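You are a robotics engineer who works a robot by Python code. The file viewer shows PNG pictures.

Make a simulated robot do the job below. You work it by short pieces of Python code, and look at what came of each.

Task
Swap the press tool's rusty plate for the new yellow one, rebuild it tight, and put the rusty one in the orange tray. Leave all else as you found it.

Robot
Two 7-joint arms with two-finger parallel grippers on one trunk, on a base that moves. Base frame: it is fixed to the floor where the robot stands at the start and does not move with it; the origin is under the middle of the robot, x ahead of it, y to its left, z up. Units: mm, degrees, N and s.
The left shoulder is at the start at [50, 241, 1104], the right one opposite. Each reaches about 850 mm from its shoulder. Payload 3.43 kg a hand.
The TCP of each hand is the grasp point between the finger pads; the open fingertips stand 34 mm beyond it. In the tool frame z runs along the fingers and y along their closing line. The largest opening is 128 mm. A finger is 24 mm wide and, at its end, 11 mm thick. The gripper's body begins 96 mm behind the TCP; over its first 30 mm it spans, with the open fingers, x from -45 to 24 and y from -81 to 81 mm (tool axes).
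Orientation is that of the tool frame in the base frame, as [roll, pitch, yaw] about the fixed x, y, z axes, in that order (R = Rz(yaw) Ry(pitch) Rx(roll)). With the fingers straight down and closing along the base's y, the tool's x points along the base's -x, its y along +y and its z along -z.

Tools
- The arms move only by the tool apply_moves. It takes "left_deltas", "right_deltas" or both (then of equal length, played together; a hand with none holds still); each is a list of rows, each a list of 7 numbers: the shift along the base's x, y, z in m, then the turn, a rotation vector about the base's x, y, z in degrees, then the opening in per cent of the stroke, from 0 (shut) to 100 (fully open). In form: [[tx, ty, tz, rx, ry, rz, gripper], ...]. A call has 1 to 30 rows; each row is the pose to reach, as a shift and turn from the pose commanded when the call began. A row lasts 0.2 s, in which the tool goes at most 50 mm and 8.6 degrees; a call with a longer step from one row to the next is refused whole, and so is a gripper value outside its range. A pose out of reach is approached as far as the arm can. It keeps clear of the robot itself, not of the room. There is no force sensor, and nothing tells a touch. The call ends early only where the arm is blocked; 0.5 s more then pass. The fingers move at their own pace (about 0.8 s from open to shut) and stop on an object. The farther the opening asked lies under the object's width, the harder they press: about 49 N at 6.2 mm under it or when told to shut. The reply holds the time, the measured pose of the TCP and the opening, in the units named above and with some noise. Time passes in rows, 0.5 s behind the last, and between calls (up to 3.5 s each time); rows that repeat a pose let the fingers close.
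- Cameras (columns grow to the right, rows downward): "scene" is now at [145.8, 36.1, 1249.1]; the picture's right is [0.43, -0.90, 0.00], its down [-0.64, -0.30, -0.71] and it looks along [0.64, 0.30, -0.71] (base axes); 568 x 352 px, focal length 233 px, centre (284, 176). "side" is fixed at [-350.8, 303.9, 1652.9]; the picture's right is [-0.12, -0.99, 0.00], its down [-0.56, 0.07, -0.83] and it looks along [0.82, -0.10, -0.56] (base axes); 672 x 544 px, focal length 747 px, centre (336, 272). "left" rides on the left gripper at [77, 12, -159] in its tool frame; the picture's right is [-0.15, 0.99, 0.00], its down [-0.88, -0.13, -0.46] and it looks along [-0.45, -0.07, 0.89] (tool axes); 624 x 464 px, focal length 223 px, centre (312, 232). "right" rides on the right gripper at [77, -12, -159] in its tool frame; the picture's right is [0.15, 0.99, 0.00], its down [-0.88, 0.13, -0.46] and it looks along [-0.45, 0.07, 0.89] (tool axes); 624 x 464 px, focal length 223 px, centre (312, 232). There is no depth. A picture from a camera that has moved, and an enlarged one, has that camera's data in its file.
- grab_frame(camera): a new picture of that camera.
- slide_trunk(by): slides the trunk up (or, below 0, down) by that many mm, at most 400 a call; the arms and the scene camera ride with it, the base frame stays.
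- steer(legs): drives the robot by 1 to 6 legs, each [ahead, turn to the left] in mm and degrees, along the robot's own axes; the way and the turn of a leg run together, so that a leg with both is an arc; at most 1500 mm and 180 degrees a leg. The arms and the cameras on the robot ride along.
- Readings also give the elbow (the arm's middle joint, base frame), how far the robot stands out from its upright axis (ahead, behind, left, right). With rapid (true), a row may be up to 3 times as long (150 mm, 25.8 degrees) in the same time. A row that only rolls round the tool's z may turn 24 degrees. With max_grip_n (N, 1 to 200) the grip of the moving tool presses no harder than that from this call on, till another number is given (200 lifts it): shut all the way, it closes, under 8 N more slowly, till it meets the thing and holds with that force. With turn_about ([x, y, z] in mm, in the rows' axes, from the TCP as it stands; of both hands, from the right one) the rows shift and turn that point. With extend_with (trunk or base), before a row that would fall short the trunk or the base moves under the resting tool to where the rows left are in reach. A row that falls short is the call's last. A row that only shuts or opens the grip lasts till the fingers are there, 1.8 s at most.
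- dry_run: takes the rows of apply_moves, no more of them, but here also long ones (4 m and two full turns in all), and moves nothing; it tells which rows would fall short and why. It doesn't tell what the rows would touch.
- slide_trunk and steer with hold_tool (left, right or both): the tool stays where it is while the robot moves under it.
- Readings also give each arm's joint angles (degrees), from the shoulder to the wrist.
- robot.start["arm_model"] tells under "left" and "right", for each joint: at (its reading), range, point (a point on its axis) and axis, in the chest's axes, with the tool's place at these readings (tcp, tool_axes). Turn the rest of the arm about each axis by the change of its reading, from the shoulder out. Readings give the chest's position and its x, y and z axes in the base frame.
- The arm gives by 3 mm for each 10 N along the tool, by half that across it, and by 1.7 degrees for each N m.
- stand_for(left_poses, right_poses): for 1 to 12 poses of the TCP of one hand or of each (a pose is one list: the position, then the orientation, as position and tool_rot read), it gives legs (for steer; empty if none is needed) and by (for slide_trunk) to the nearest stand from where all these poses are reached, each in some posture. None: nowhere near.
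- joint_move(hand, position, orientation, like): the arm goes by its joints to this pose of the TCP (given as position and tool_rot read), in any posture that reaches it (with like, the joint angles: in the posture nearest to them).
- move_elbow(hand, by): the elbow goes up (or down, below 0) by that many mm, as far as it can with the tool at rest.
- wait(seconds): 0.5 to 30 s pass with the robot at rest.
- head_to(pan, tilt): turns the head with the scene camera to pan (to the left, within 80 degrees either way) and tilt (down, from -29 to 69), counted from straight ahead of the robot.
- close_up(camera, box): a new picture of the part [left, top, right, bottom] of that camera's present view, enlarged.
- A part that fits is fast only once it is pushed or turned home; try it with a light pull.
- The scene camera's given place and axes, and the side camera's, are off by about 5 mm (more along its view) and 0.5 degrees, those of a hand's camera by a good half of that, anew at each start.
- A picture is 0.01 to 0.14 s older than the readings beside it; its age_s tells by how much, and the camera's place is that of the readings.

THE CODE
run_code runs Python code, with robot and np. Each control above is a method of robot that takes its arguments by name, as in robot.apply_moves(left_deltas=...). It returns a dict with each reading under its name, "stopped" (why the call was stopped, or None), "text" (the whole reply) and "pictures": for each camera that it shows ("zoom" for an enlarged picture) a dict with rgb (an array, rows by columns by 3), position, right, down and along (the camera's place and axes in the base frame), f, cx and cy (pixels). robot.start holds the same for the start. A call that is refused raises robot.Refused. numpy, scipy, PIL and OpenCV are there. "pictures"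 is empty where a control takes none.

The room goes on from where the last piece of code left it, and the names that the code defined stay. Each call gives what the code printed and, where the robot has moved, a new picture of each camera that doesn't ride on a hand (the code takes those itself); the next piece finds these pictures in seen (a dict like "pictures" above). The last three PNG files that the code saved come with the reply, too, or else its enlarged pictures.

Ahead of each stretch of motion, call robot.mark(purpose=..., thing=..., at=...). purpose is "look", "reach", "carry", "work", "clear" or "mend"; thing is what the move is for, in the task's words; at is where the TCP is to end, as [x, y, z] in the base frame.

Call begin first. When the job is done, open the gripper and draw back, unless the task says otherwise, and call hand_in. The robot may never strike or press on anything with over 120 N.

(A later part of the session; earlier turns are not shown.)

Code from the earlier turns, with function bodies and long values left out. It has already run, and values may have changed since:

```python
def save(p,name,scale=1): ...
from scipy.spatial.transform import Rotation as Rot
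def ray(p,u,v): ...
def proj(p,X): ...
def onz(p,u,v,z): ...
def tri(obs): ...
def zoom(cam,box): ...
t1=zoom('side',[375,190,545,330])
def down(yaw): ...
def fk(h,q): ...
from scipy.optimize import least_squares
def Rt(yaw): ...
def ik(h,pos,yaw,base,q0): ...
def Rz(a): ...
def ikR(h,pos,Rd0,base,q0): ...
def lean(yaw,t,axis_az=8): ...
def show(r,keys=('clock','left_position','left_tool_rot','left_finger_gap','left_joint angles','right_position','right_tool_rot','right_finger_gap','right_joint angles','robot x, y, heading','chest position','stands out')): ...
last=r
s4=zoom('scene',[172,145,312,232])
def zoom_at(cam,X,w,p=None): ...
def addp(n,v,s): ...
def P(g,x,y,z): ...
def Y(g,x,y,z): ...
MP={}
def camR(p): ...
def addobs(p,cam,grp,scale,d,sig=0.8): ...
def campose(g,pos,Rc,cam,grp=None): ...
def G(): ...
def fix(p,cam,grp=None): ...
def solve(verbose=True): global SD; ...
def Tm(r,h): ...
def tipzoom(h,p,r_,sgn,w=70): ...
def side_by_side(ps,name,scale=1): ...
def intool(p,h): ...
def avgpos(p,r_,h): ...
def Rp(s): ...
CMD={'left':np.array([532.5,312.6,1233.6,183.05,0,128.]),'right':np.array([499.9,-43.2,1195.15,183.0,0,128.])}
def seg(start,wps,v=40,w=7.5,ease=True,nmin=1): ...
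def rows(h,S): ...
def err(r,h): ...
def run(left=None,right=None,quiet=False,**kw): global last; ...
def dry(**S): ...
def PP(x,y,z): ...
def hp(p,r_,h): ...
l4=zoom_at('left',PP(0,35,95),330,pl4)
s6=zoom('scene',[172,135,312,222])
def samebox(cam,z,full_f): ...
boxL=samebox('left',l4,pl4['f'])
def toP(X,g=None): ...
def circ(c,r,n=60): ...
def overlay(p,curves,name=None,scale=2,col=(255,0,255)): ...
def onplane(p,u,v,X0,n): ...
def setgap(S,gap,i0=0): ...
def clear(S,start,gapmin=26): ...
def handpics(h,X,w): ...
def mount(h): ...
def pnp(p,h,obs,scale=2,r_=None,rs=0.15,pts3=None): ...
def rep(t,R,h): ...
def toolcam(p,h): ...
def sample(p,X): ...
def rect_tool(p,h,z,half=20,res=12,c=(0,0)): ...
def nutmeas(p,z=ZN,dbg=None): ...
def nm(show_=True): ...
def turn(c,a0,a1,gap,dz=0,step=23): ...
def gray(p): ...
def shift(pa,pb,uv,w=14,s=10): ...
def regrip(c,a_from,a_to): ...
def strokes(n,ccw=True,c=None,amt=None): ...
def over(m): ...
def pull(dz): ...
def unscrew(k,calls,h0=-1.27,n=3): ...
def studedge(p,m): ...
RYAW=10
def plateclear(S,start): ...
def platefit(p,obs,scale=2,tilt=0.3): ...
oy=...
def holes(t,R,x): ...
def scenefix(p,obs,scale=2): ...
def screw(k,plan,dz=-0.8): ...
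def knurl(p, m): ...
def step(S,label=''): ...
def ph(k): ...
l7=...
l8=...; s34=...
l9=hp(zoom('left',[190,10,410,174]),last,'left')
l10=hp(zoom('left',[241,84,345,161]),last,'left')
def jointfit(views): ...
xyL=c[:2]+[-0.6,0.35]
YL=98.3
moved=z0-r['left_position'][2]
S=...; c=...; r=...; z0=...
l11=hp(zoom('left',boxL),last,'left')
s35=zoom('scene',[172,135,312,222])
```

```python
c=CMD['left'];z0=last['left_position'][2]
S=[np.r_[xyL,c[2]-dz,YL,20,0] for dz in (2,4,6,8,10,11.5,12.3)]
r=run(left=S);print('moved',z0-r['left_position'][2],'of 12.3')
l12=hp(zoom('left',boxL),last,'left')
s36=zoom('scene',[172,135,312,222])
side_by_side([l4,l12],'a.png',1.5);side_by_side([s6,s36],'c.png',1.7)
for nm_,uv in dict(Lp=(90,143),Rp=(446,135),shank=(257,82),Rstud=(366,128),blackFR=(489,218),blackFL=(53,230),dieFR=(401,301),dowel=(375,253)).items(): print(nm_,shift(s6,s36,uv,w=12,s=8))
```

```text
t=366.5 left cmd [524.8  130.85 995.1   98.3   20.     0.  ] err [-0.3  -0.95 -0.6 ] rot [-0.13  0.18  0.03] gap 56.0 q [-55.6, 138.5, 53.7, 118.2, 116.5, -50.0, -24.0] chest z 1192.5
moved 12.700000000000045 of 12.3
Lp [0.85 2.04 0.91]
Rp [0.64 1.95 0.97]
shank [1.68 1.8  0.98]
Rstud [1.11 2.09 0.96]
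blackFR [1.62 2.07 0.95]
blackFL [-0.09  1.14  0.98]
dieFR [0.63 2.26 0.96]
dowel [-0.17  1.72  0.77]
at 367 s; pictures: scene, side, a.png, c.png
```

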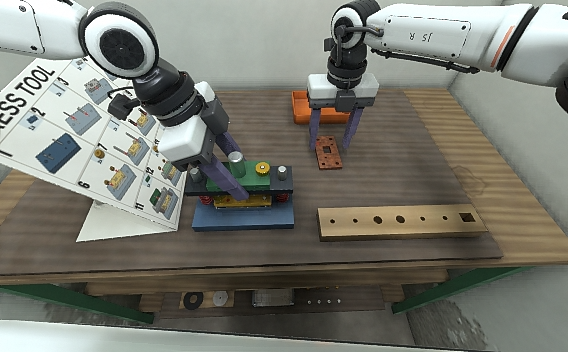

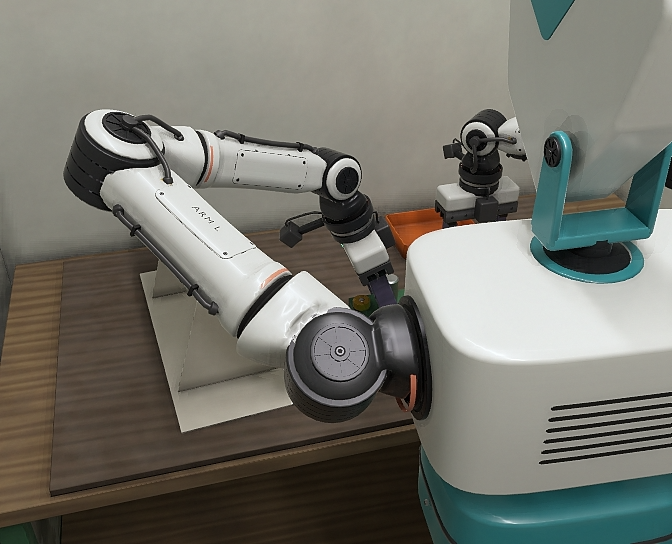

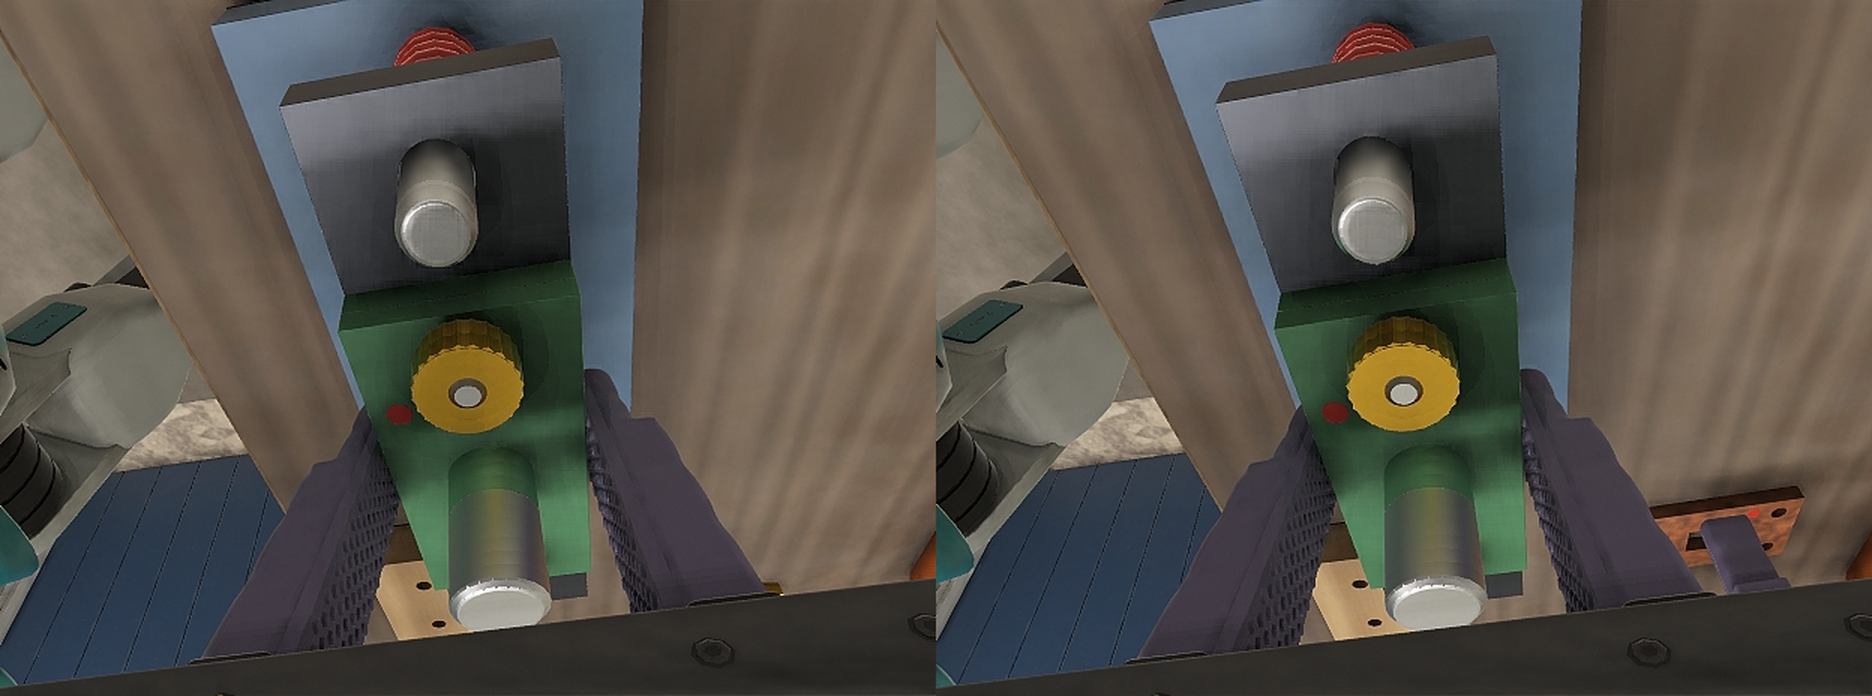

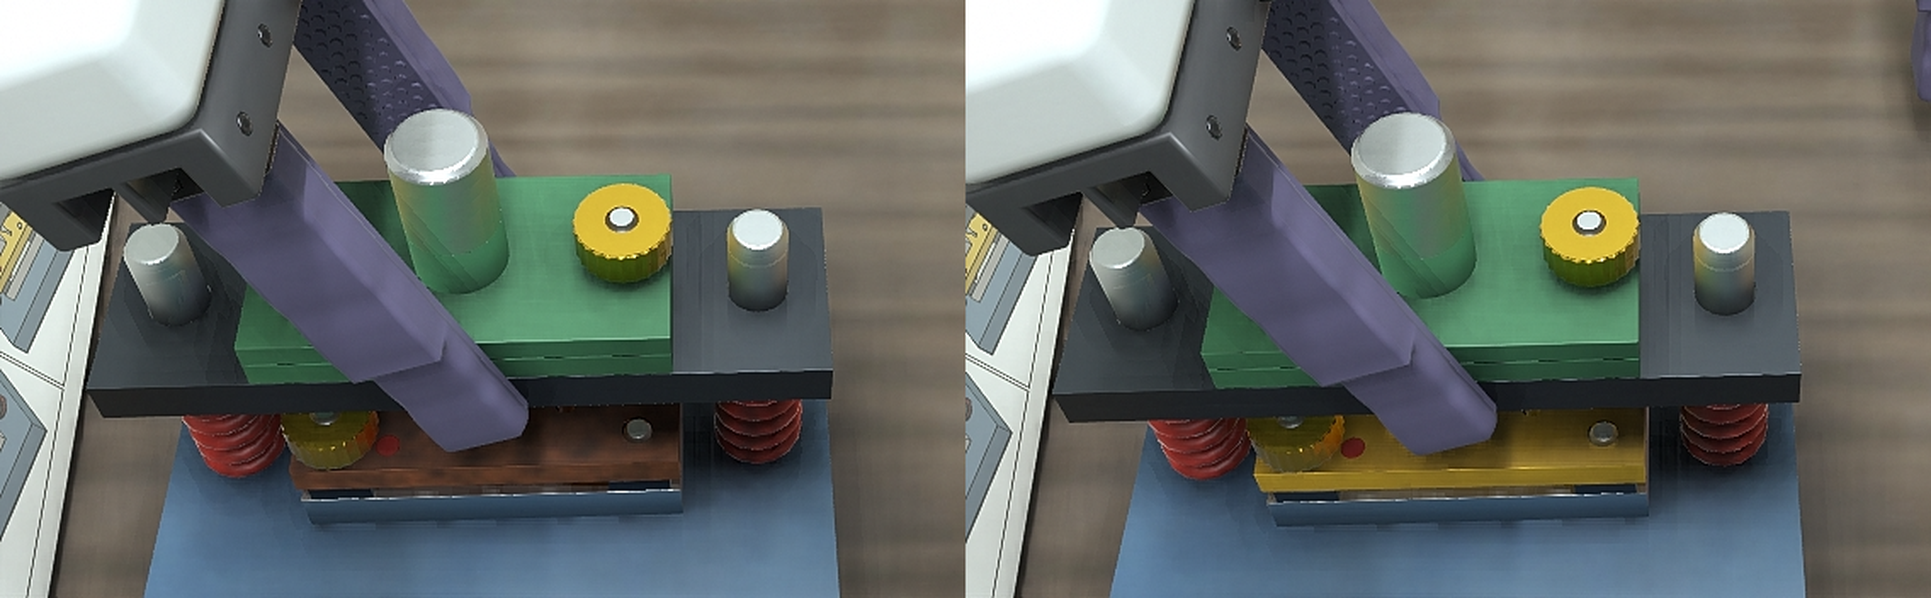

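```python
robot.mark(purpose='work',thing="press tool's upper half",at=[524.8,130.85,993.0])
c=CMD['left'];z0=last['left_position'][2]
r=run(left=[c-[0,0,dz,0,0,0] for dz in (1.2,2.5,2.5)]);print('moved',z0-r['left_position'][2],'of 2.5')
s37=zoom('scene',[172,135,312,222])
for nm_,uv in dict(Lp=(90,143),Rp=(446,135),shank=(257,82),Rstud=(366,128),blackFR=(489,218),blackFL=(53,230),dieFR=(401,301),dowel=(375,253)).items(): print(nm_,shift(s36,s37,uv,w=12,s=8))
```

```text
t=367.2 left cmd [524.8  130.85 992.6   98.3   20.     0.  ] err [-0.3  -0.65  1.9 ] rot [-0.    0.01 -0.1 ] gap 56.0 q [-55.6, 138.5, 53.6, 118.2, 116.3, -49.9, -23.9] chest z 1194.8
moved 0.0 of 2.5
Lp [-0.93  0.    0.95]
Rp [-0.43 -0.38  0.94]
shank [-0.98  0.09  0.99]
Rstud [-1.07 -0.02  0.98]
blackFR [-1.17 -0.06  0.95]
blackFL [-0.01  0.11  0.99]
dieFR [ 0.   -0.65  0.9 ]
dowel [-0.12 -0.11  0.93]
at 367 s; pictures: scene, side, 368_zoom.png
```

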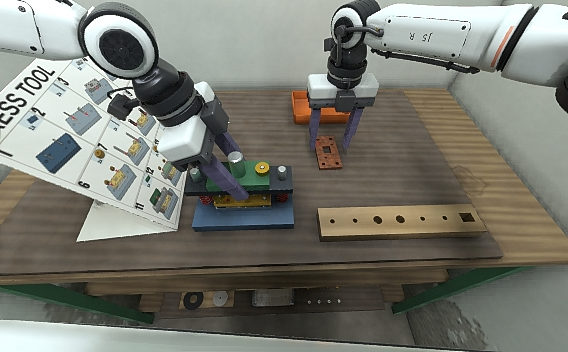

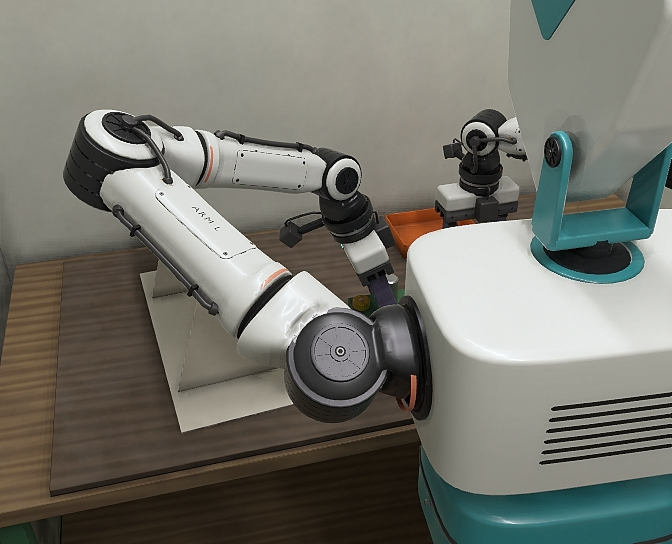

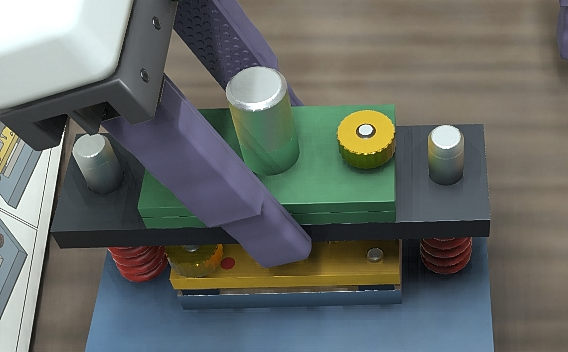

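```python
RESTL=np.array([455,235,1225,98.3,12,84.])
robot.mark(purpose='clear',thing="press tool's upper half",at=[455,235,1225])
c=CMD['left']
S=[c+[0,0,2.3,0,0,0]];S+=[np.r_[S[-1][:5],84]]
ax=-Rp(c)[:,2]
S+=seg(S[-1],[np.r_[S[-1][:3]+ax*40,98.3,20,84],np.r_[S[-1][:3]+ax*105,98.3,20,84],RESTL],v=38)
print(np.array(S).round().tolist())
d=robot.dry_run(left_deltas=rows('left',S))['text'];print(d)
if d.startswith('every'):
    r=run(left=S)
    s38=zoom('scene',[172,145,312,232])
    side_by_side([s4,s38],'c.png',1.7)
    t2=zoom('scene',[275,78,370,137]);save(t2,'b.png',2)
    for nm_,uv in dict(Lp=(90,102),Rp=(446,94),shank=(257,43),Lstud=(167,92),Rstud=(366,87),blackFR=(489,178),blackFL=(53,190),baseFL=(82,329),baseFR=(494,317)).items(): print(nm_,shift(s4,s38,uv,w=12,s=10))
```

```text
[[525.0, 131.0, 995.0, 98.0, 20.0, 0.0], [525.0, 131.0, 995.0, 98.0, 20.0, 84.0], [524.0, 136.0, 1008.0, 98.0, 20.0, 84.0], [523.0, 146.0, 1037.0, 98.0, 20.0, 84.0], [521.0, 158.0, 1071.0, 98.0, 20.0, 84.0], [518.0, 170.0, 1103.0, 98.0, 20.0, 84.0], [511.0, 184.0, 1134.0, 98.0, 19.0, 84.0], [498.0, 199.0, 1163.0, 98.0, 18.0, 84.0], [481.0, 214.0, 1192.0, 98.0, 15.0, 84.0], [464.0, 228.0, 1215.0, 98.0, 13.0, 84.0], [455.0, 235.0, 1225.0, 98.0, 12.0, 84.0]]
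every row is in reach
t=370.9 left cmd [ 455.   235.  1225.    98.3   12.    84. ] err [ 0.2  0.1 -0.6] rot [-0.03  0.2   0.16] gap 83.8 q [-27.1, 125.9, 64.6, 109.1, 138.2, -95.0, -30.9] chest z 1192.8
Lp [-0.22 -0.03  0.96]
Rp [-0.67 -0.23  0.96]
shank [-0.1   0.08  0.61]
Lstud [-0.12  0.51  0.84]
Rstud [0.04 0.16 0.95]
blackFR [0.27 0.03 0.98]
blackFL [-0.79  1.46  0.98]
baseFL [-0.73 -0.06  0.98]
baseFR [-0.34 -0.09  0.98]
at 371 s; pictures: scene, side, c.png, b.png
```

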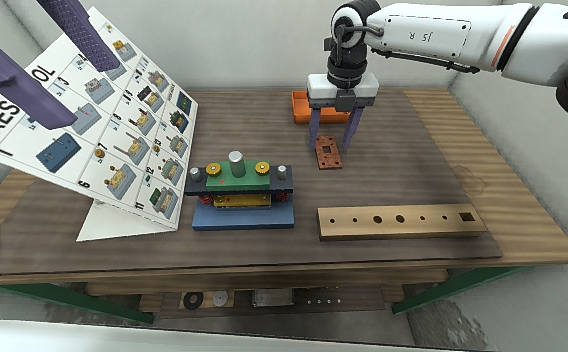

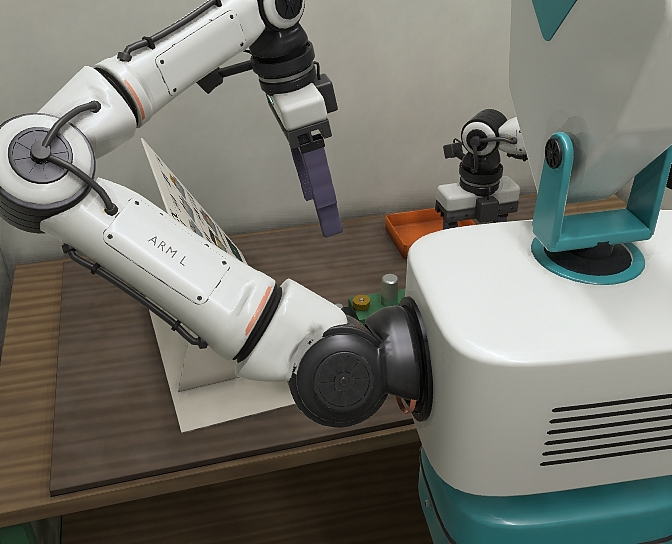

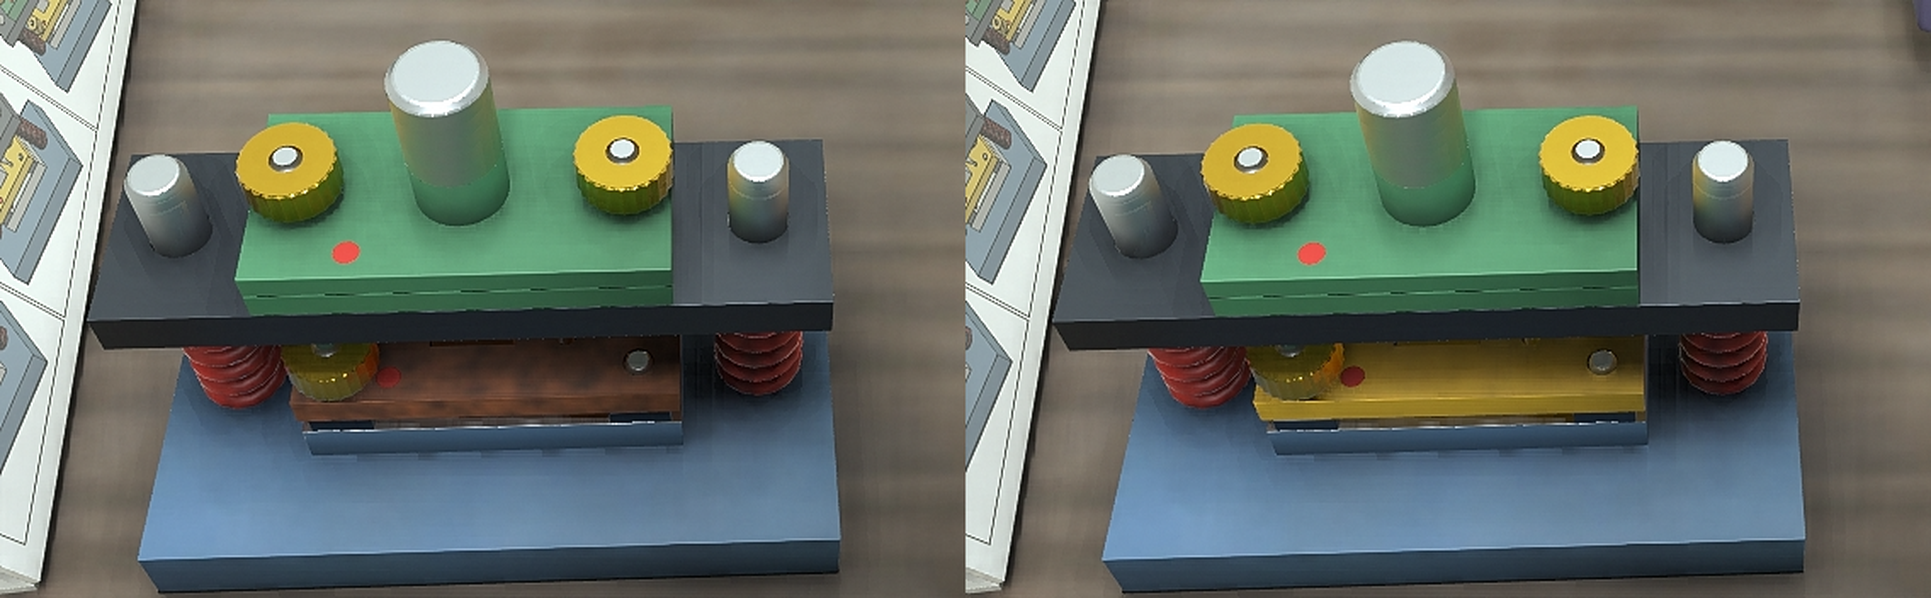

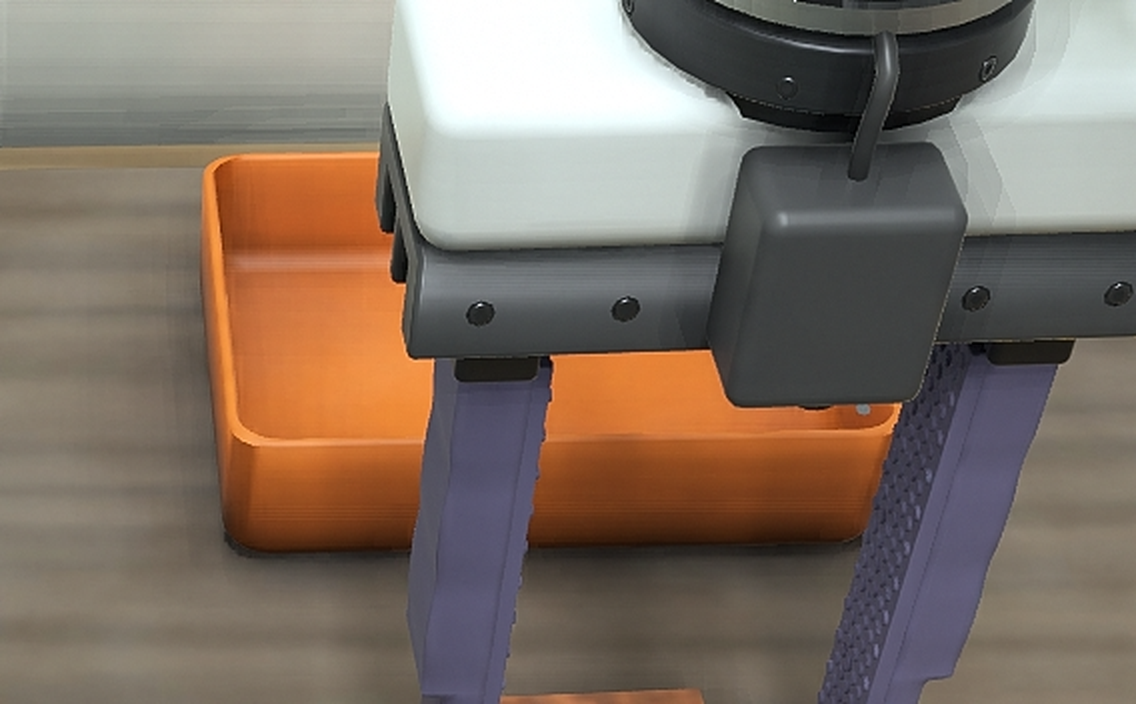

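```python
qs=fix(t1,'side');qc=fix(t2,'scene');ql=fix(l7,'left')
print('FL rim',tri([(qs,243/2,425/2),(qc,243/2,438/2),(ql,739/1.5,459/1.5)]))
print('BL rim',tri([(qs,102/2,196/2),(qc,213/2,161/2),(ql,851/1.5,451/1.5)]))
print('FL foot',onz(qc,232/2,548/2,882.5),'FR foot',onz(qc,858/2,541/2,882.5))
for z in (918,922):
    print(z,[onz(qs,u/2,v/2,z) for u,v in [(102,196),(660,120),(838,338),(243,425)]])
x,e=platefit(hp(zoom('right',[182,70,442,263]),last,'right'),oy) if False else (0,0)
r18=hp(zoom('right',[182,70,442,263]),last,'right');save(r18,'a.png',2)
print(last['right_elbow'],last['stands out'],last['trunk travel left (down, up)'])
```

```text
FL rim (array([803.16,  44.3 , 910.27]), array([ 6.6,  6.3, 12.8]))
BL rim (array([920.13,  58.46, 910.79]), array([4.7, 3. , 7.2]))
FL foot [805.99  42.67 882.5 ] FR foot [ 826.59 -109.22  882.5 ]
918 [array([914.71,  56.74, 918.  ]), array([936.63, -94.56, 918.  ]), array([ 824.22, -110.1 ,  918.  ]), array([802.04,  42.38, 918.  ])]
922 [array([907.83,  58.1 , 922.  ]), array([929.62, -92.37, 922.  ]), array([ 817.82, -107.83,  922.  ]), array([795.76,  43.83, 922.  ])]
[500.0, -266.2, 1227.3] [665.0, 280.0, 552.0, 364.0] [-365.0, 37.0]
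at 371 s; pictures: a.png
```

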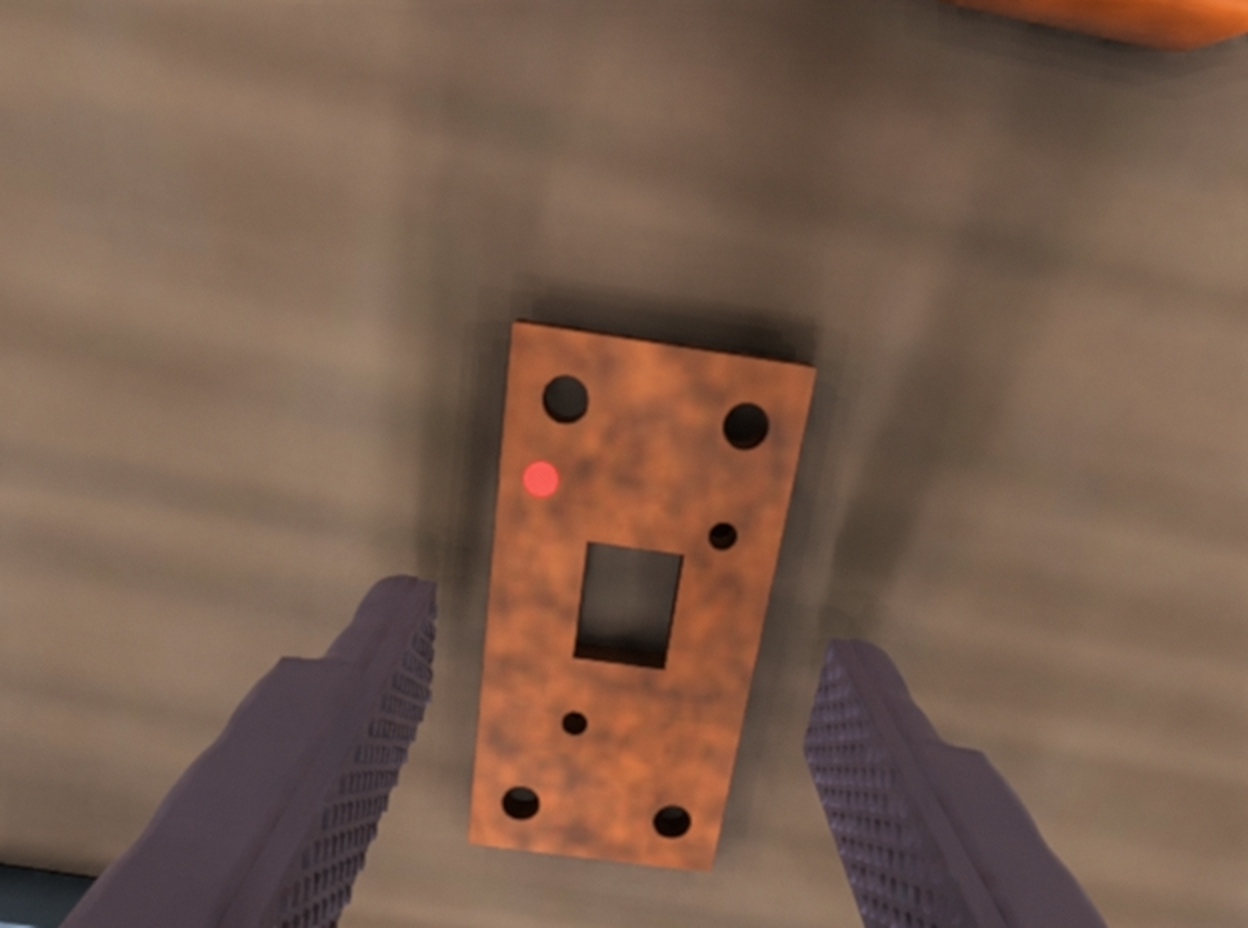

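```python
orr={'FL':(513,322),'BL':(817,367),'BR':(712,870),'FR':(469,843),'FLh':(565,399),'BLh':(746,425),'FRh':(521,803),'BRh':(672,821)}
x,e=platefit(r18,orr);print(x,e)
c=CMD['right'];PC=c[:3]+Rp(c)@x[:3];print('plate top centre (command frame)',PC)
Rold=Rp(CMD['left'])
def Rp(s): return Rz(s[3])@Rot.from_euler('y',-s[4],degrees=True).as_matrix()@Rot.from_euler('x',180,degrees=True).as_matrix()
CMD['left'][4]=-CMD['left'][4];print(np.abs(Rp(CMD['left'])-Rold).max())
LAM=27;l_=np.radians(LAM)
cornerx=-12*np.cos(l_)+33.7*np.sin(l_);cornerz=12*np.sin(l_)+33.7*np.cos(l_)
ahead=cornerx+8.4*(1/np.tan(l_)-np.tan(l_))/3
def dirv(a): return np.array([np.cos(np.radians(a)),np.sin(np.radians(a)),0])
PY=RYAW+90-x[5]
GR=np.r_[(PC-ahead*dirv(PY))[:2],PC[2]-9.55+1.3+cornerz];print(GR,PY,ahead,cornerz)
TC=np.array([869.5+0.7,-26.5,0])-6*dirv(8.3)
PT=np.r_[(TC-ahead*dirv(8.3))[:2],GR[2]+2.5]
S1=seg(c,[[*(GR+[2,-8,36]),55,14,72],[*(GR+[1,-6,20]),PY,LAM,72]],v=30,w=8.3);setgap(S1,126,1)
S1+=[np.r_[GR+[0.4,-2.4,8],PY,LAM,126],np.r_[GR+[0,0,2],PY,LAM,126],np.r_[GR,PY,LAM,126]]
g0=np.r_[GR,PY,LAM,100]
S2=[g0+[0,0,5,0,0,0],g0+[0,0,18,0,0,0]]
S2+=seg(S2[-1],[[GR[0]+25,GR[1]+5,968,78,LAM,100],[800,-40,982,30,LAM,100],[*(PT+[-3,0,52]),8.3,LAM,100]],v=30,w=8.3)
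S3=seg(S2[-1],[[*PT,8.3,LAM,100]],v=14)
print(len(S1),len(S2),len(S3),PT)
print(np.array(S1).round().tolist())
dry(right=S1)
allS=S1+S2+S3;sub=allS[1::2]+[allS[-1]];dry(right=sub[:30])
q=np.array(last['right_joint angles'])
for s in sub:
    q,e,el=ikR('right',s[:3],Rp(s),(129.5,4,3,1193),q);print(s[:5].round(),q.round(),round(e,1),el.round())
```

```text
[ 1.38 -0.73 52.08  0.19  0.26 -0.37] 0.25605792730722715
plate top centre (command frame) [701.23 -49.04 892.92]
0.0001451497305355978
[702.79 -57.57 920.15] 100.36664472156731 8.676039707792333 35.47480586202256
16 15 6 [855.68 -28.62 922.65]
[[701.0, -52.0, 947.0, 13.0, 1.0, 72.0], [702.0, -55.0, 950.0, 20.0, 3.0, 126.0], [703.0, -59.0, 952.0, 28.0, 6.0, 126.0], [704.0, -62.0, 954.0, 35.0, 8.0, 126.0], [704.0, -64.0, 956.0, 43.0, 10.0, 126.0], [705.0, -65.0, 956.0, 51.0, 13.0, 126.0], [705.0, -66.0, 956.0, 59.0, 15.0, 126.0], [705.0, -66.0, 955.0, 67.0, 17.0, 126.0], [705.0, -65.0, 953.0, 75.0, 20.0, 126.0], [705.0, -65.0, 950.0, 83.0, 22.0, 126.0], [704.0, -65.0, 946.0, 90.0, 24.0, 126.0], [704.0, -64.0, 942.0, 97.0, 26.0, 126.0], [704.0, -64.0, 940.0, 100.0, 27.0, 126.0], [703.0, -60.0, 928.0, 100.0, 27.0, 126.0], [703.0, -58.0, 922.0, 100.0, 27.0, 126.0], [703.0, -58.0, 920.0, 100.0, 27.0, 126.0]]
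every row is in reach
every row is in reach
[702. -55. 950.  20.   3.] [  96.   17. -102.   68.  -83.   80.   34.] 0.0 [ 497. -288. 1220.]
[704. -62. 954.  35.   8.] [ 95.  22. -98.  75. -87.  77.  21.] 0.0 [ 491. -316. 1214.]
[705. -65. 956.  51.  13.] [ 92.  27. -95.  79. -88.  74.   4.] 0.0 [ 484. -340. 1202.]
[705. -66. 955.  67.  17.] [ 89.  30. -91.  79. -86.  72. -15.] 0.0 [ 478. -356. 1188.]
[705. -65. 950.  83.  22.] [ 86.  31. -88.  75. -80.  71. -37.] 0.0 [ 475. -360. 1174.]
[704. -64. 942.  97.  26.] [ 84.  29. -86.  67. -73.  74. -59.] 0.0 [ 479. -350. 1164.]
[703. -60. 928. 100.  27.] [ 83.  27. -87.  64. -71.  74. -64.] 0.0 [ 481. -343. 1158.]
[703. -58. 920. 100.  27.] [ 82.  27. -88.  64. -71.  73. -65.] 0.0 [ 481. -341. 1155.]
[703. -58. 938. 100.  27.] [ 84.  27. -88.  65. -70.  74. -64.] 0.0 [ 482. -343. 1165.]
[713. -55. 955.  90.  27.] [ 86.  29. -88.  68. -73.  71. -52.] 0.0 [ 479. -351. 1173.]
[732. -52. 970.  74.  27.] [ 87.  29. -87.  72. -79.  67. -32.] 0.0 [ 478. -354. 1179.]
[754. -48. 977.  58.  27.] [ 88.  28. -87.  73. -87.  64. -12.] 0.0 [ 481. -348. 1183.]
[778. -44. 981.  42.  27.] [ 89.  25. -88.  71. -95.  64.   8.] 0.0 [ 488. -330. 1188.]
[807. -39. 982.  26.  27.] [  90.   18.  -90.   63. -101.   65.   24.] 0.0 [ 496. -296. 1193.]
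[844. -31. 976.  12.  27.] [  90.    7.  -92.   46. -103.   66.   34.] 0.0 [ 503. -238. 1193.]
[853. -29. 970.   8.  27.] [  90.    4.  -92.   40. -103.   65.   35.] 0.0 [ 502. -219. 1190.]
[854. -29. 949.   8.  27.] [  87.    3.  -93.   39. -104.   63.   34.] 0.0 [ 502. -215. 1178.]
[855. -29. 927.   8.  27.] [  85.    2.  -93.   37. -105.   61.   34.] 0.0 [ 501. -210. 1167.]
[856. -29. 923.   8.  27.] [  85.    2.  -93.   36. -105.   61.   34.] 0.0 [ 500. -209. 1164.]
at 371 s; pictures: scene, side
```

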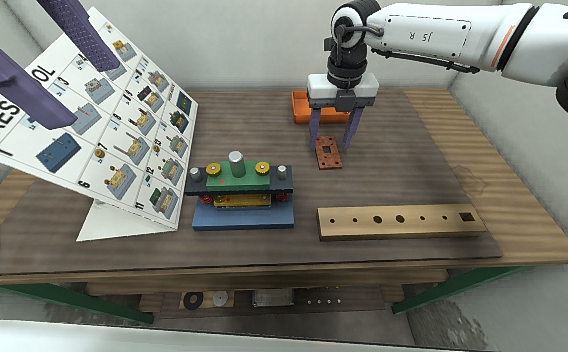

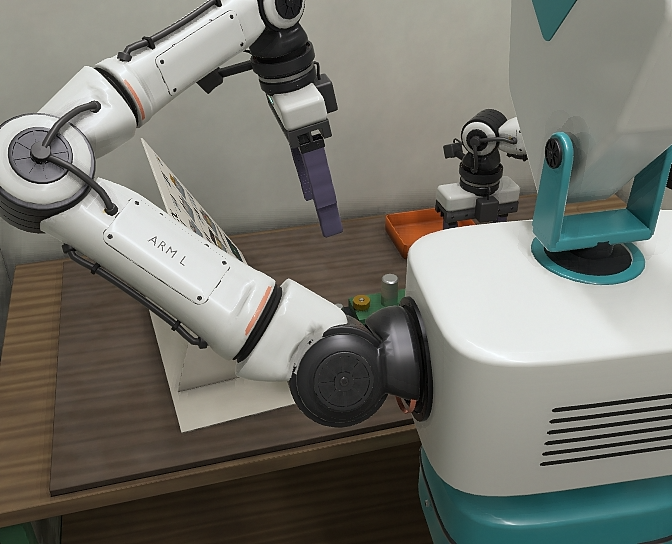

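```python
robot.mark(purpose='reach',thing='rusty plate',at=[float(x) for x in GR])
r=run(right=S1)
r19=hp(robot.grab_frame(camera='right')['pictures']['right'],last,'right')
r19z=hp(zoom('right',[182,110,442,303]),last,'right')
s39=zoom_at('scene',[700,-50,890],110)
save(r19z,'a.png',1.5);save(s39,'c.png',2)
```

```text
t=375.0 right cmd [702.79 -57.57 920.15 100.37  27.   126.  ] err [-0.19 -0.13 -0.15] rot [-0.11  0.07 -0.12] gap 126.1 q [83.4, 26.9, -90.2, 64.5, -69.7, 71.8, -64.4] chest z 1192.8
at 375 s; pictures: scene, side, a.png, c.png
```

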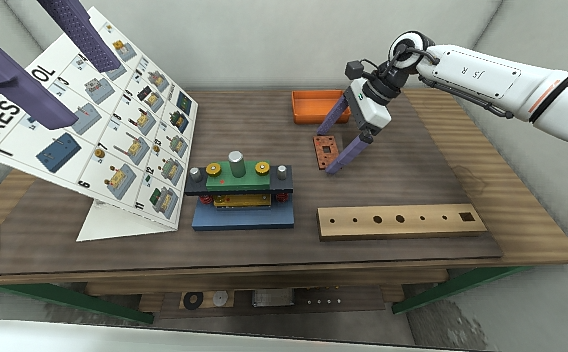

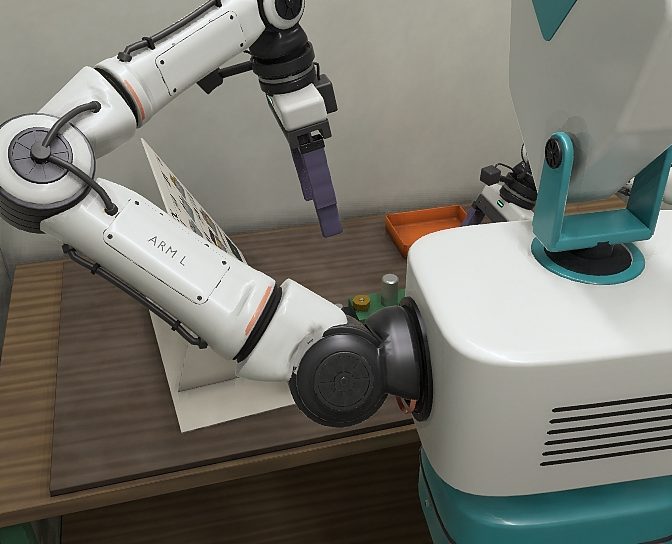

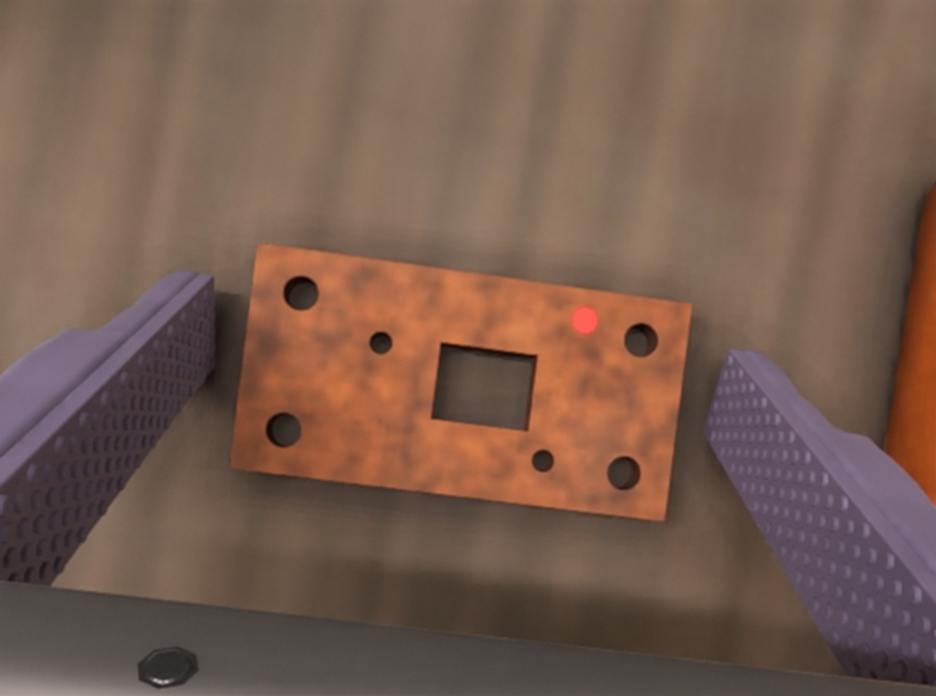

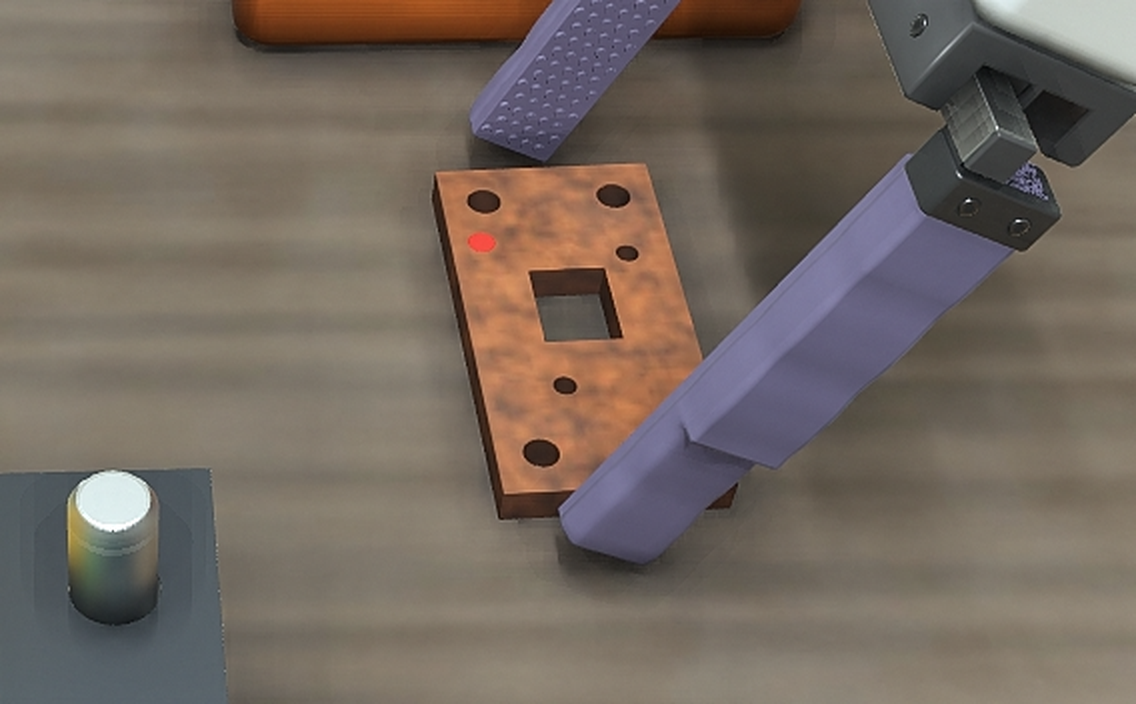

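```python
r=run(right=[g0])
PB2=[182,110,442,303];r20=zoom('right',PB2)
assert 106<r['right_finger_gap']<112
robot.mark(purpose='carry',thing='rusty plate',at=[float(x) for x in PT])
r=run(right=S2[:2])
r21=zoom('right',PB2)
sh=[shift(r20,r21,uv,w=14,s=8) for uv in [(201,195),(189,286),(427,227),(416,315)]];print(sh)
if max(np.abs(s[:2]).max() for s in sh)<3:
    r=run(right=S2[2:])
r22=hp(robot.grab_frame(camera='right')['pictures']['right'],last,'right')
r22z=hp(zoom('right',[152,80,472,318]),last,'right')
s40=zoom_at('scene',[860,-27,915],100)
save(r22z,'a.png',2);save(s40,'c.png',2)
```

```text
t=375.8 right cmd [702.79 -57.57 920.15 100.37  27.   100.  ] err [-0.49 -0.13 -0.35] rot [-0.16  0.33  0.01] gap 109.3 q [83.3, 26.8, -90.2, 64.3, -69.6, 71.9, -64.4] chest z 1192.8
t=376.6 right cmd [702.79 -57.57 938.15 100.37  27.   100.  ] err [-0.79 -0.73 -0.95] rot [-0.24  0.23 -0.03] gap 109.3 q [85.0, 27.1, -89.7, 64.9, -69.3, 73.4, -63.5] chest z 1192.8
[array([-0.01, -0.04,  0.98]), array([-0.22, -0.1 ,  0.97]), array([-0.15,  0.16,  0.95]), array([-0.1 ,  0.05,  0.98])]
t=379.9 right cmd [852.68 -28.62 974.65   8.3   27.   100.  ] err [-0.98 -0.68 -2.45] rot [0.  0.  0.2] gap 109.3 q [94.0, 3.5, -104.0, 40.9, -92.2, 61.3, 35.4] chest z 1192.8
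at 380 s; pictures: scene, side, a.png, c.png
```

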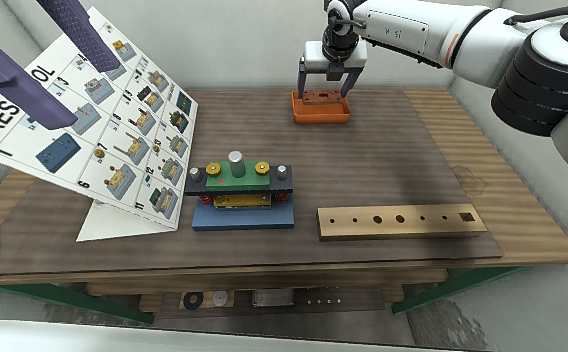

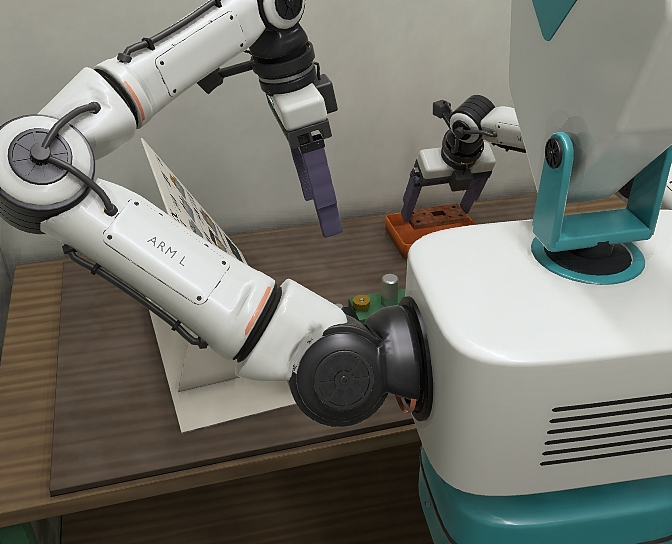

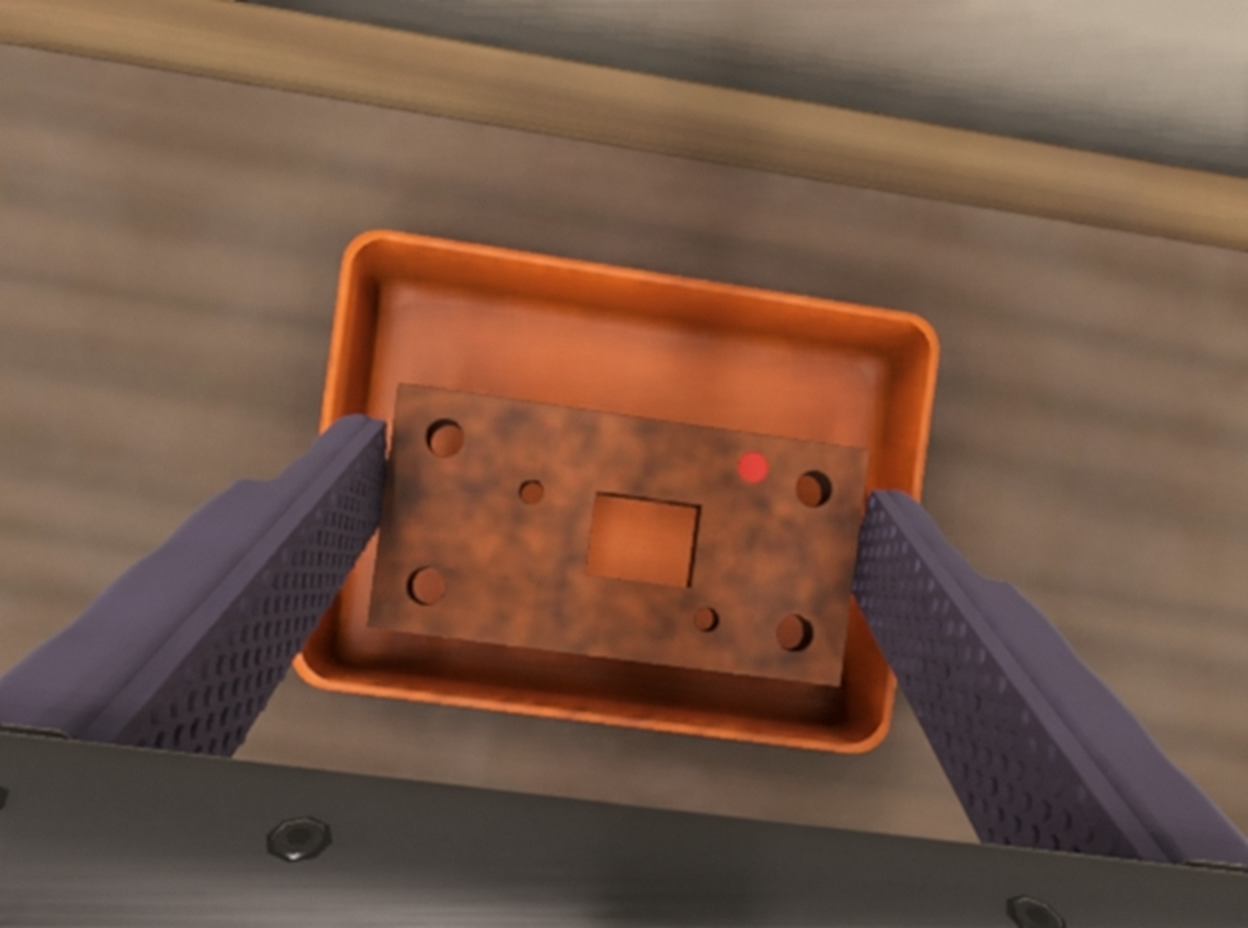

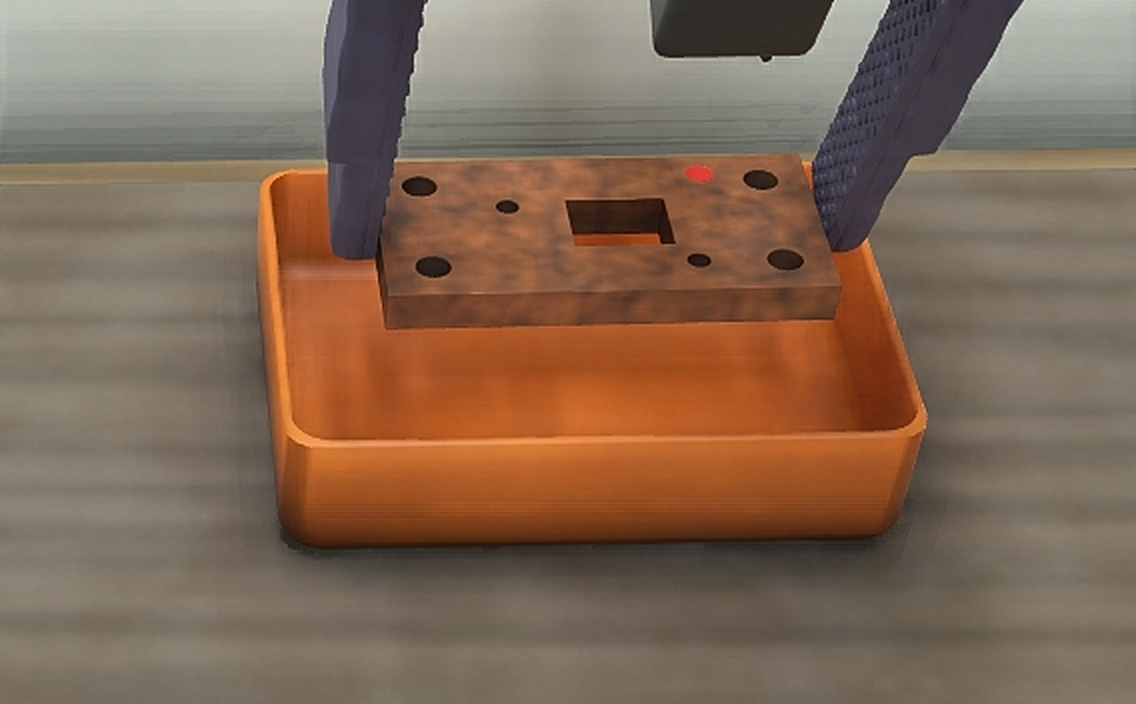

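```python
q=fix(r22z,'right');t,R=Tm(last,'right')
print(tri([(q,352/2,240/2),(fix(s40,'scene'),268/2,177/2)]))
E={k:Rz(-8.3)@(onz(q,u/2,v/2,917)-t) for k,(u,v) in dict(left1=(335,320),left2=(322,425),right1=(934,400),right2=(924,490),far=(640,268),near=(600,724)).items()}
print(E)
mid=(E['left1'][1]+E['left2'][1]+E['right1'][1]+E['right2'][1])/4;half=(E['left1'][1]+E['left2'][1]-E['right1'][1]-E['right2'][1])/4
print('mid',mid,'half outer',half)
assert abs(mid)<5 and half>75
c=CMD['right'];PT2=np.r_[(c[:3]+3*dirv(8.3)+mid*dirv(98.3))[:2],PT[2]+1.0]
S=seg(c,[[*PT2[:2],c[2]-14,8.3,LAM,100],[*(PT2+[0,0,3]),8.3,LAM,100]],v=14)+[np.r_[PT2,8.3,LAM,100]]
r=run(right=S)
s41=zoom_at('scene',[860,-27,915],100);r23=zoom('right',PB2)
save(r23,'a.png',1.5);save(s41,'c.png',2)
print([shift(r21,r23,uv,w=14,s=8) for uv in [(201,195),(189,286),(427,227),(416,315)]])
```

```text
(array([914.99,  58.43, 916.87]), array([0., 0.]))
{'left1': array([ 54.16,  79.17, -55.2 ]), 'left2': array([ 26.88,  78.88, -55.2 ]), 'right1': array([ 57.12, -80.44, -55.2 ]), 'right2': array([ 32.66, -80.98, -55.2 ]), 'far': array([ 79.83,   3.02, -55.2 ]), 'near': array([-40.78,  -2.51, -55.2 ])}
mid -0.8435616414865095 half outer 79.86601888269107
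t=381.5 right cmd [855.77 -29.02 923.65   8.3   27.   100.  ] err [-0.87  0.32  0.65] rot [0.09 0.01 0.25] gap 109.3 q [88.9, 1.9, -105.0, 37.2, -93.6, 56.9, 34.6] chest z 1192.9
[array([-0.28, -0.13,  0.75]), array([0.21, 0.42, 0.91]), array([ 1.65, -0.02,  0.62]), array([0.34, 0.57, 0.84])]
at 381 s; pictures: scene, side, a.png, c.png
```

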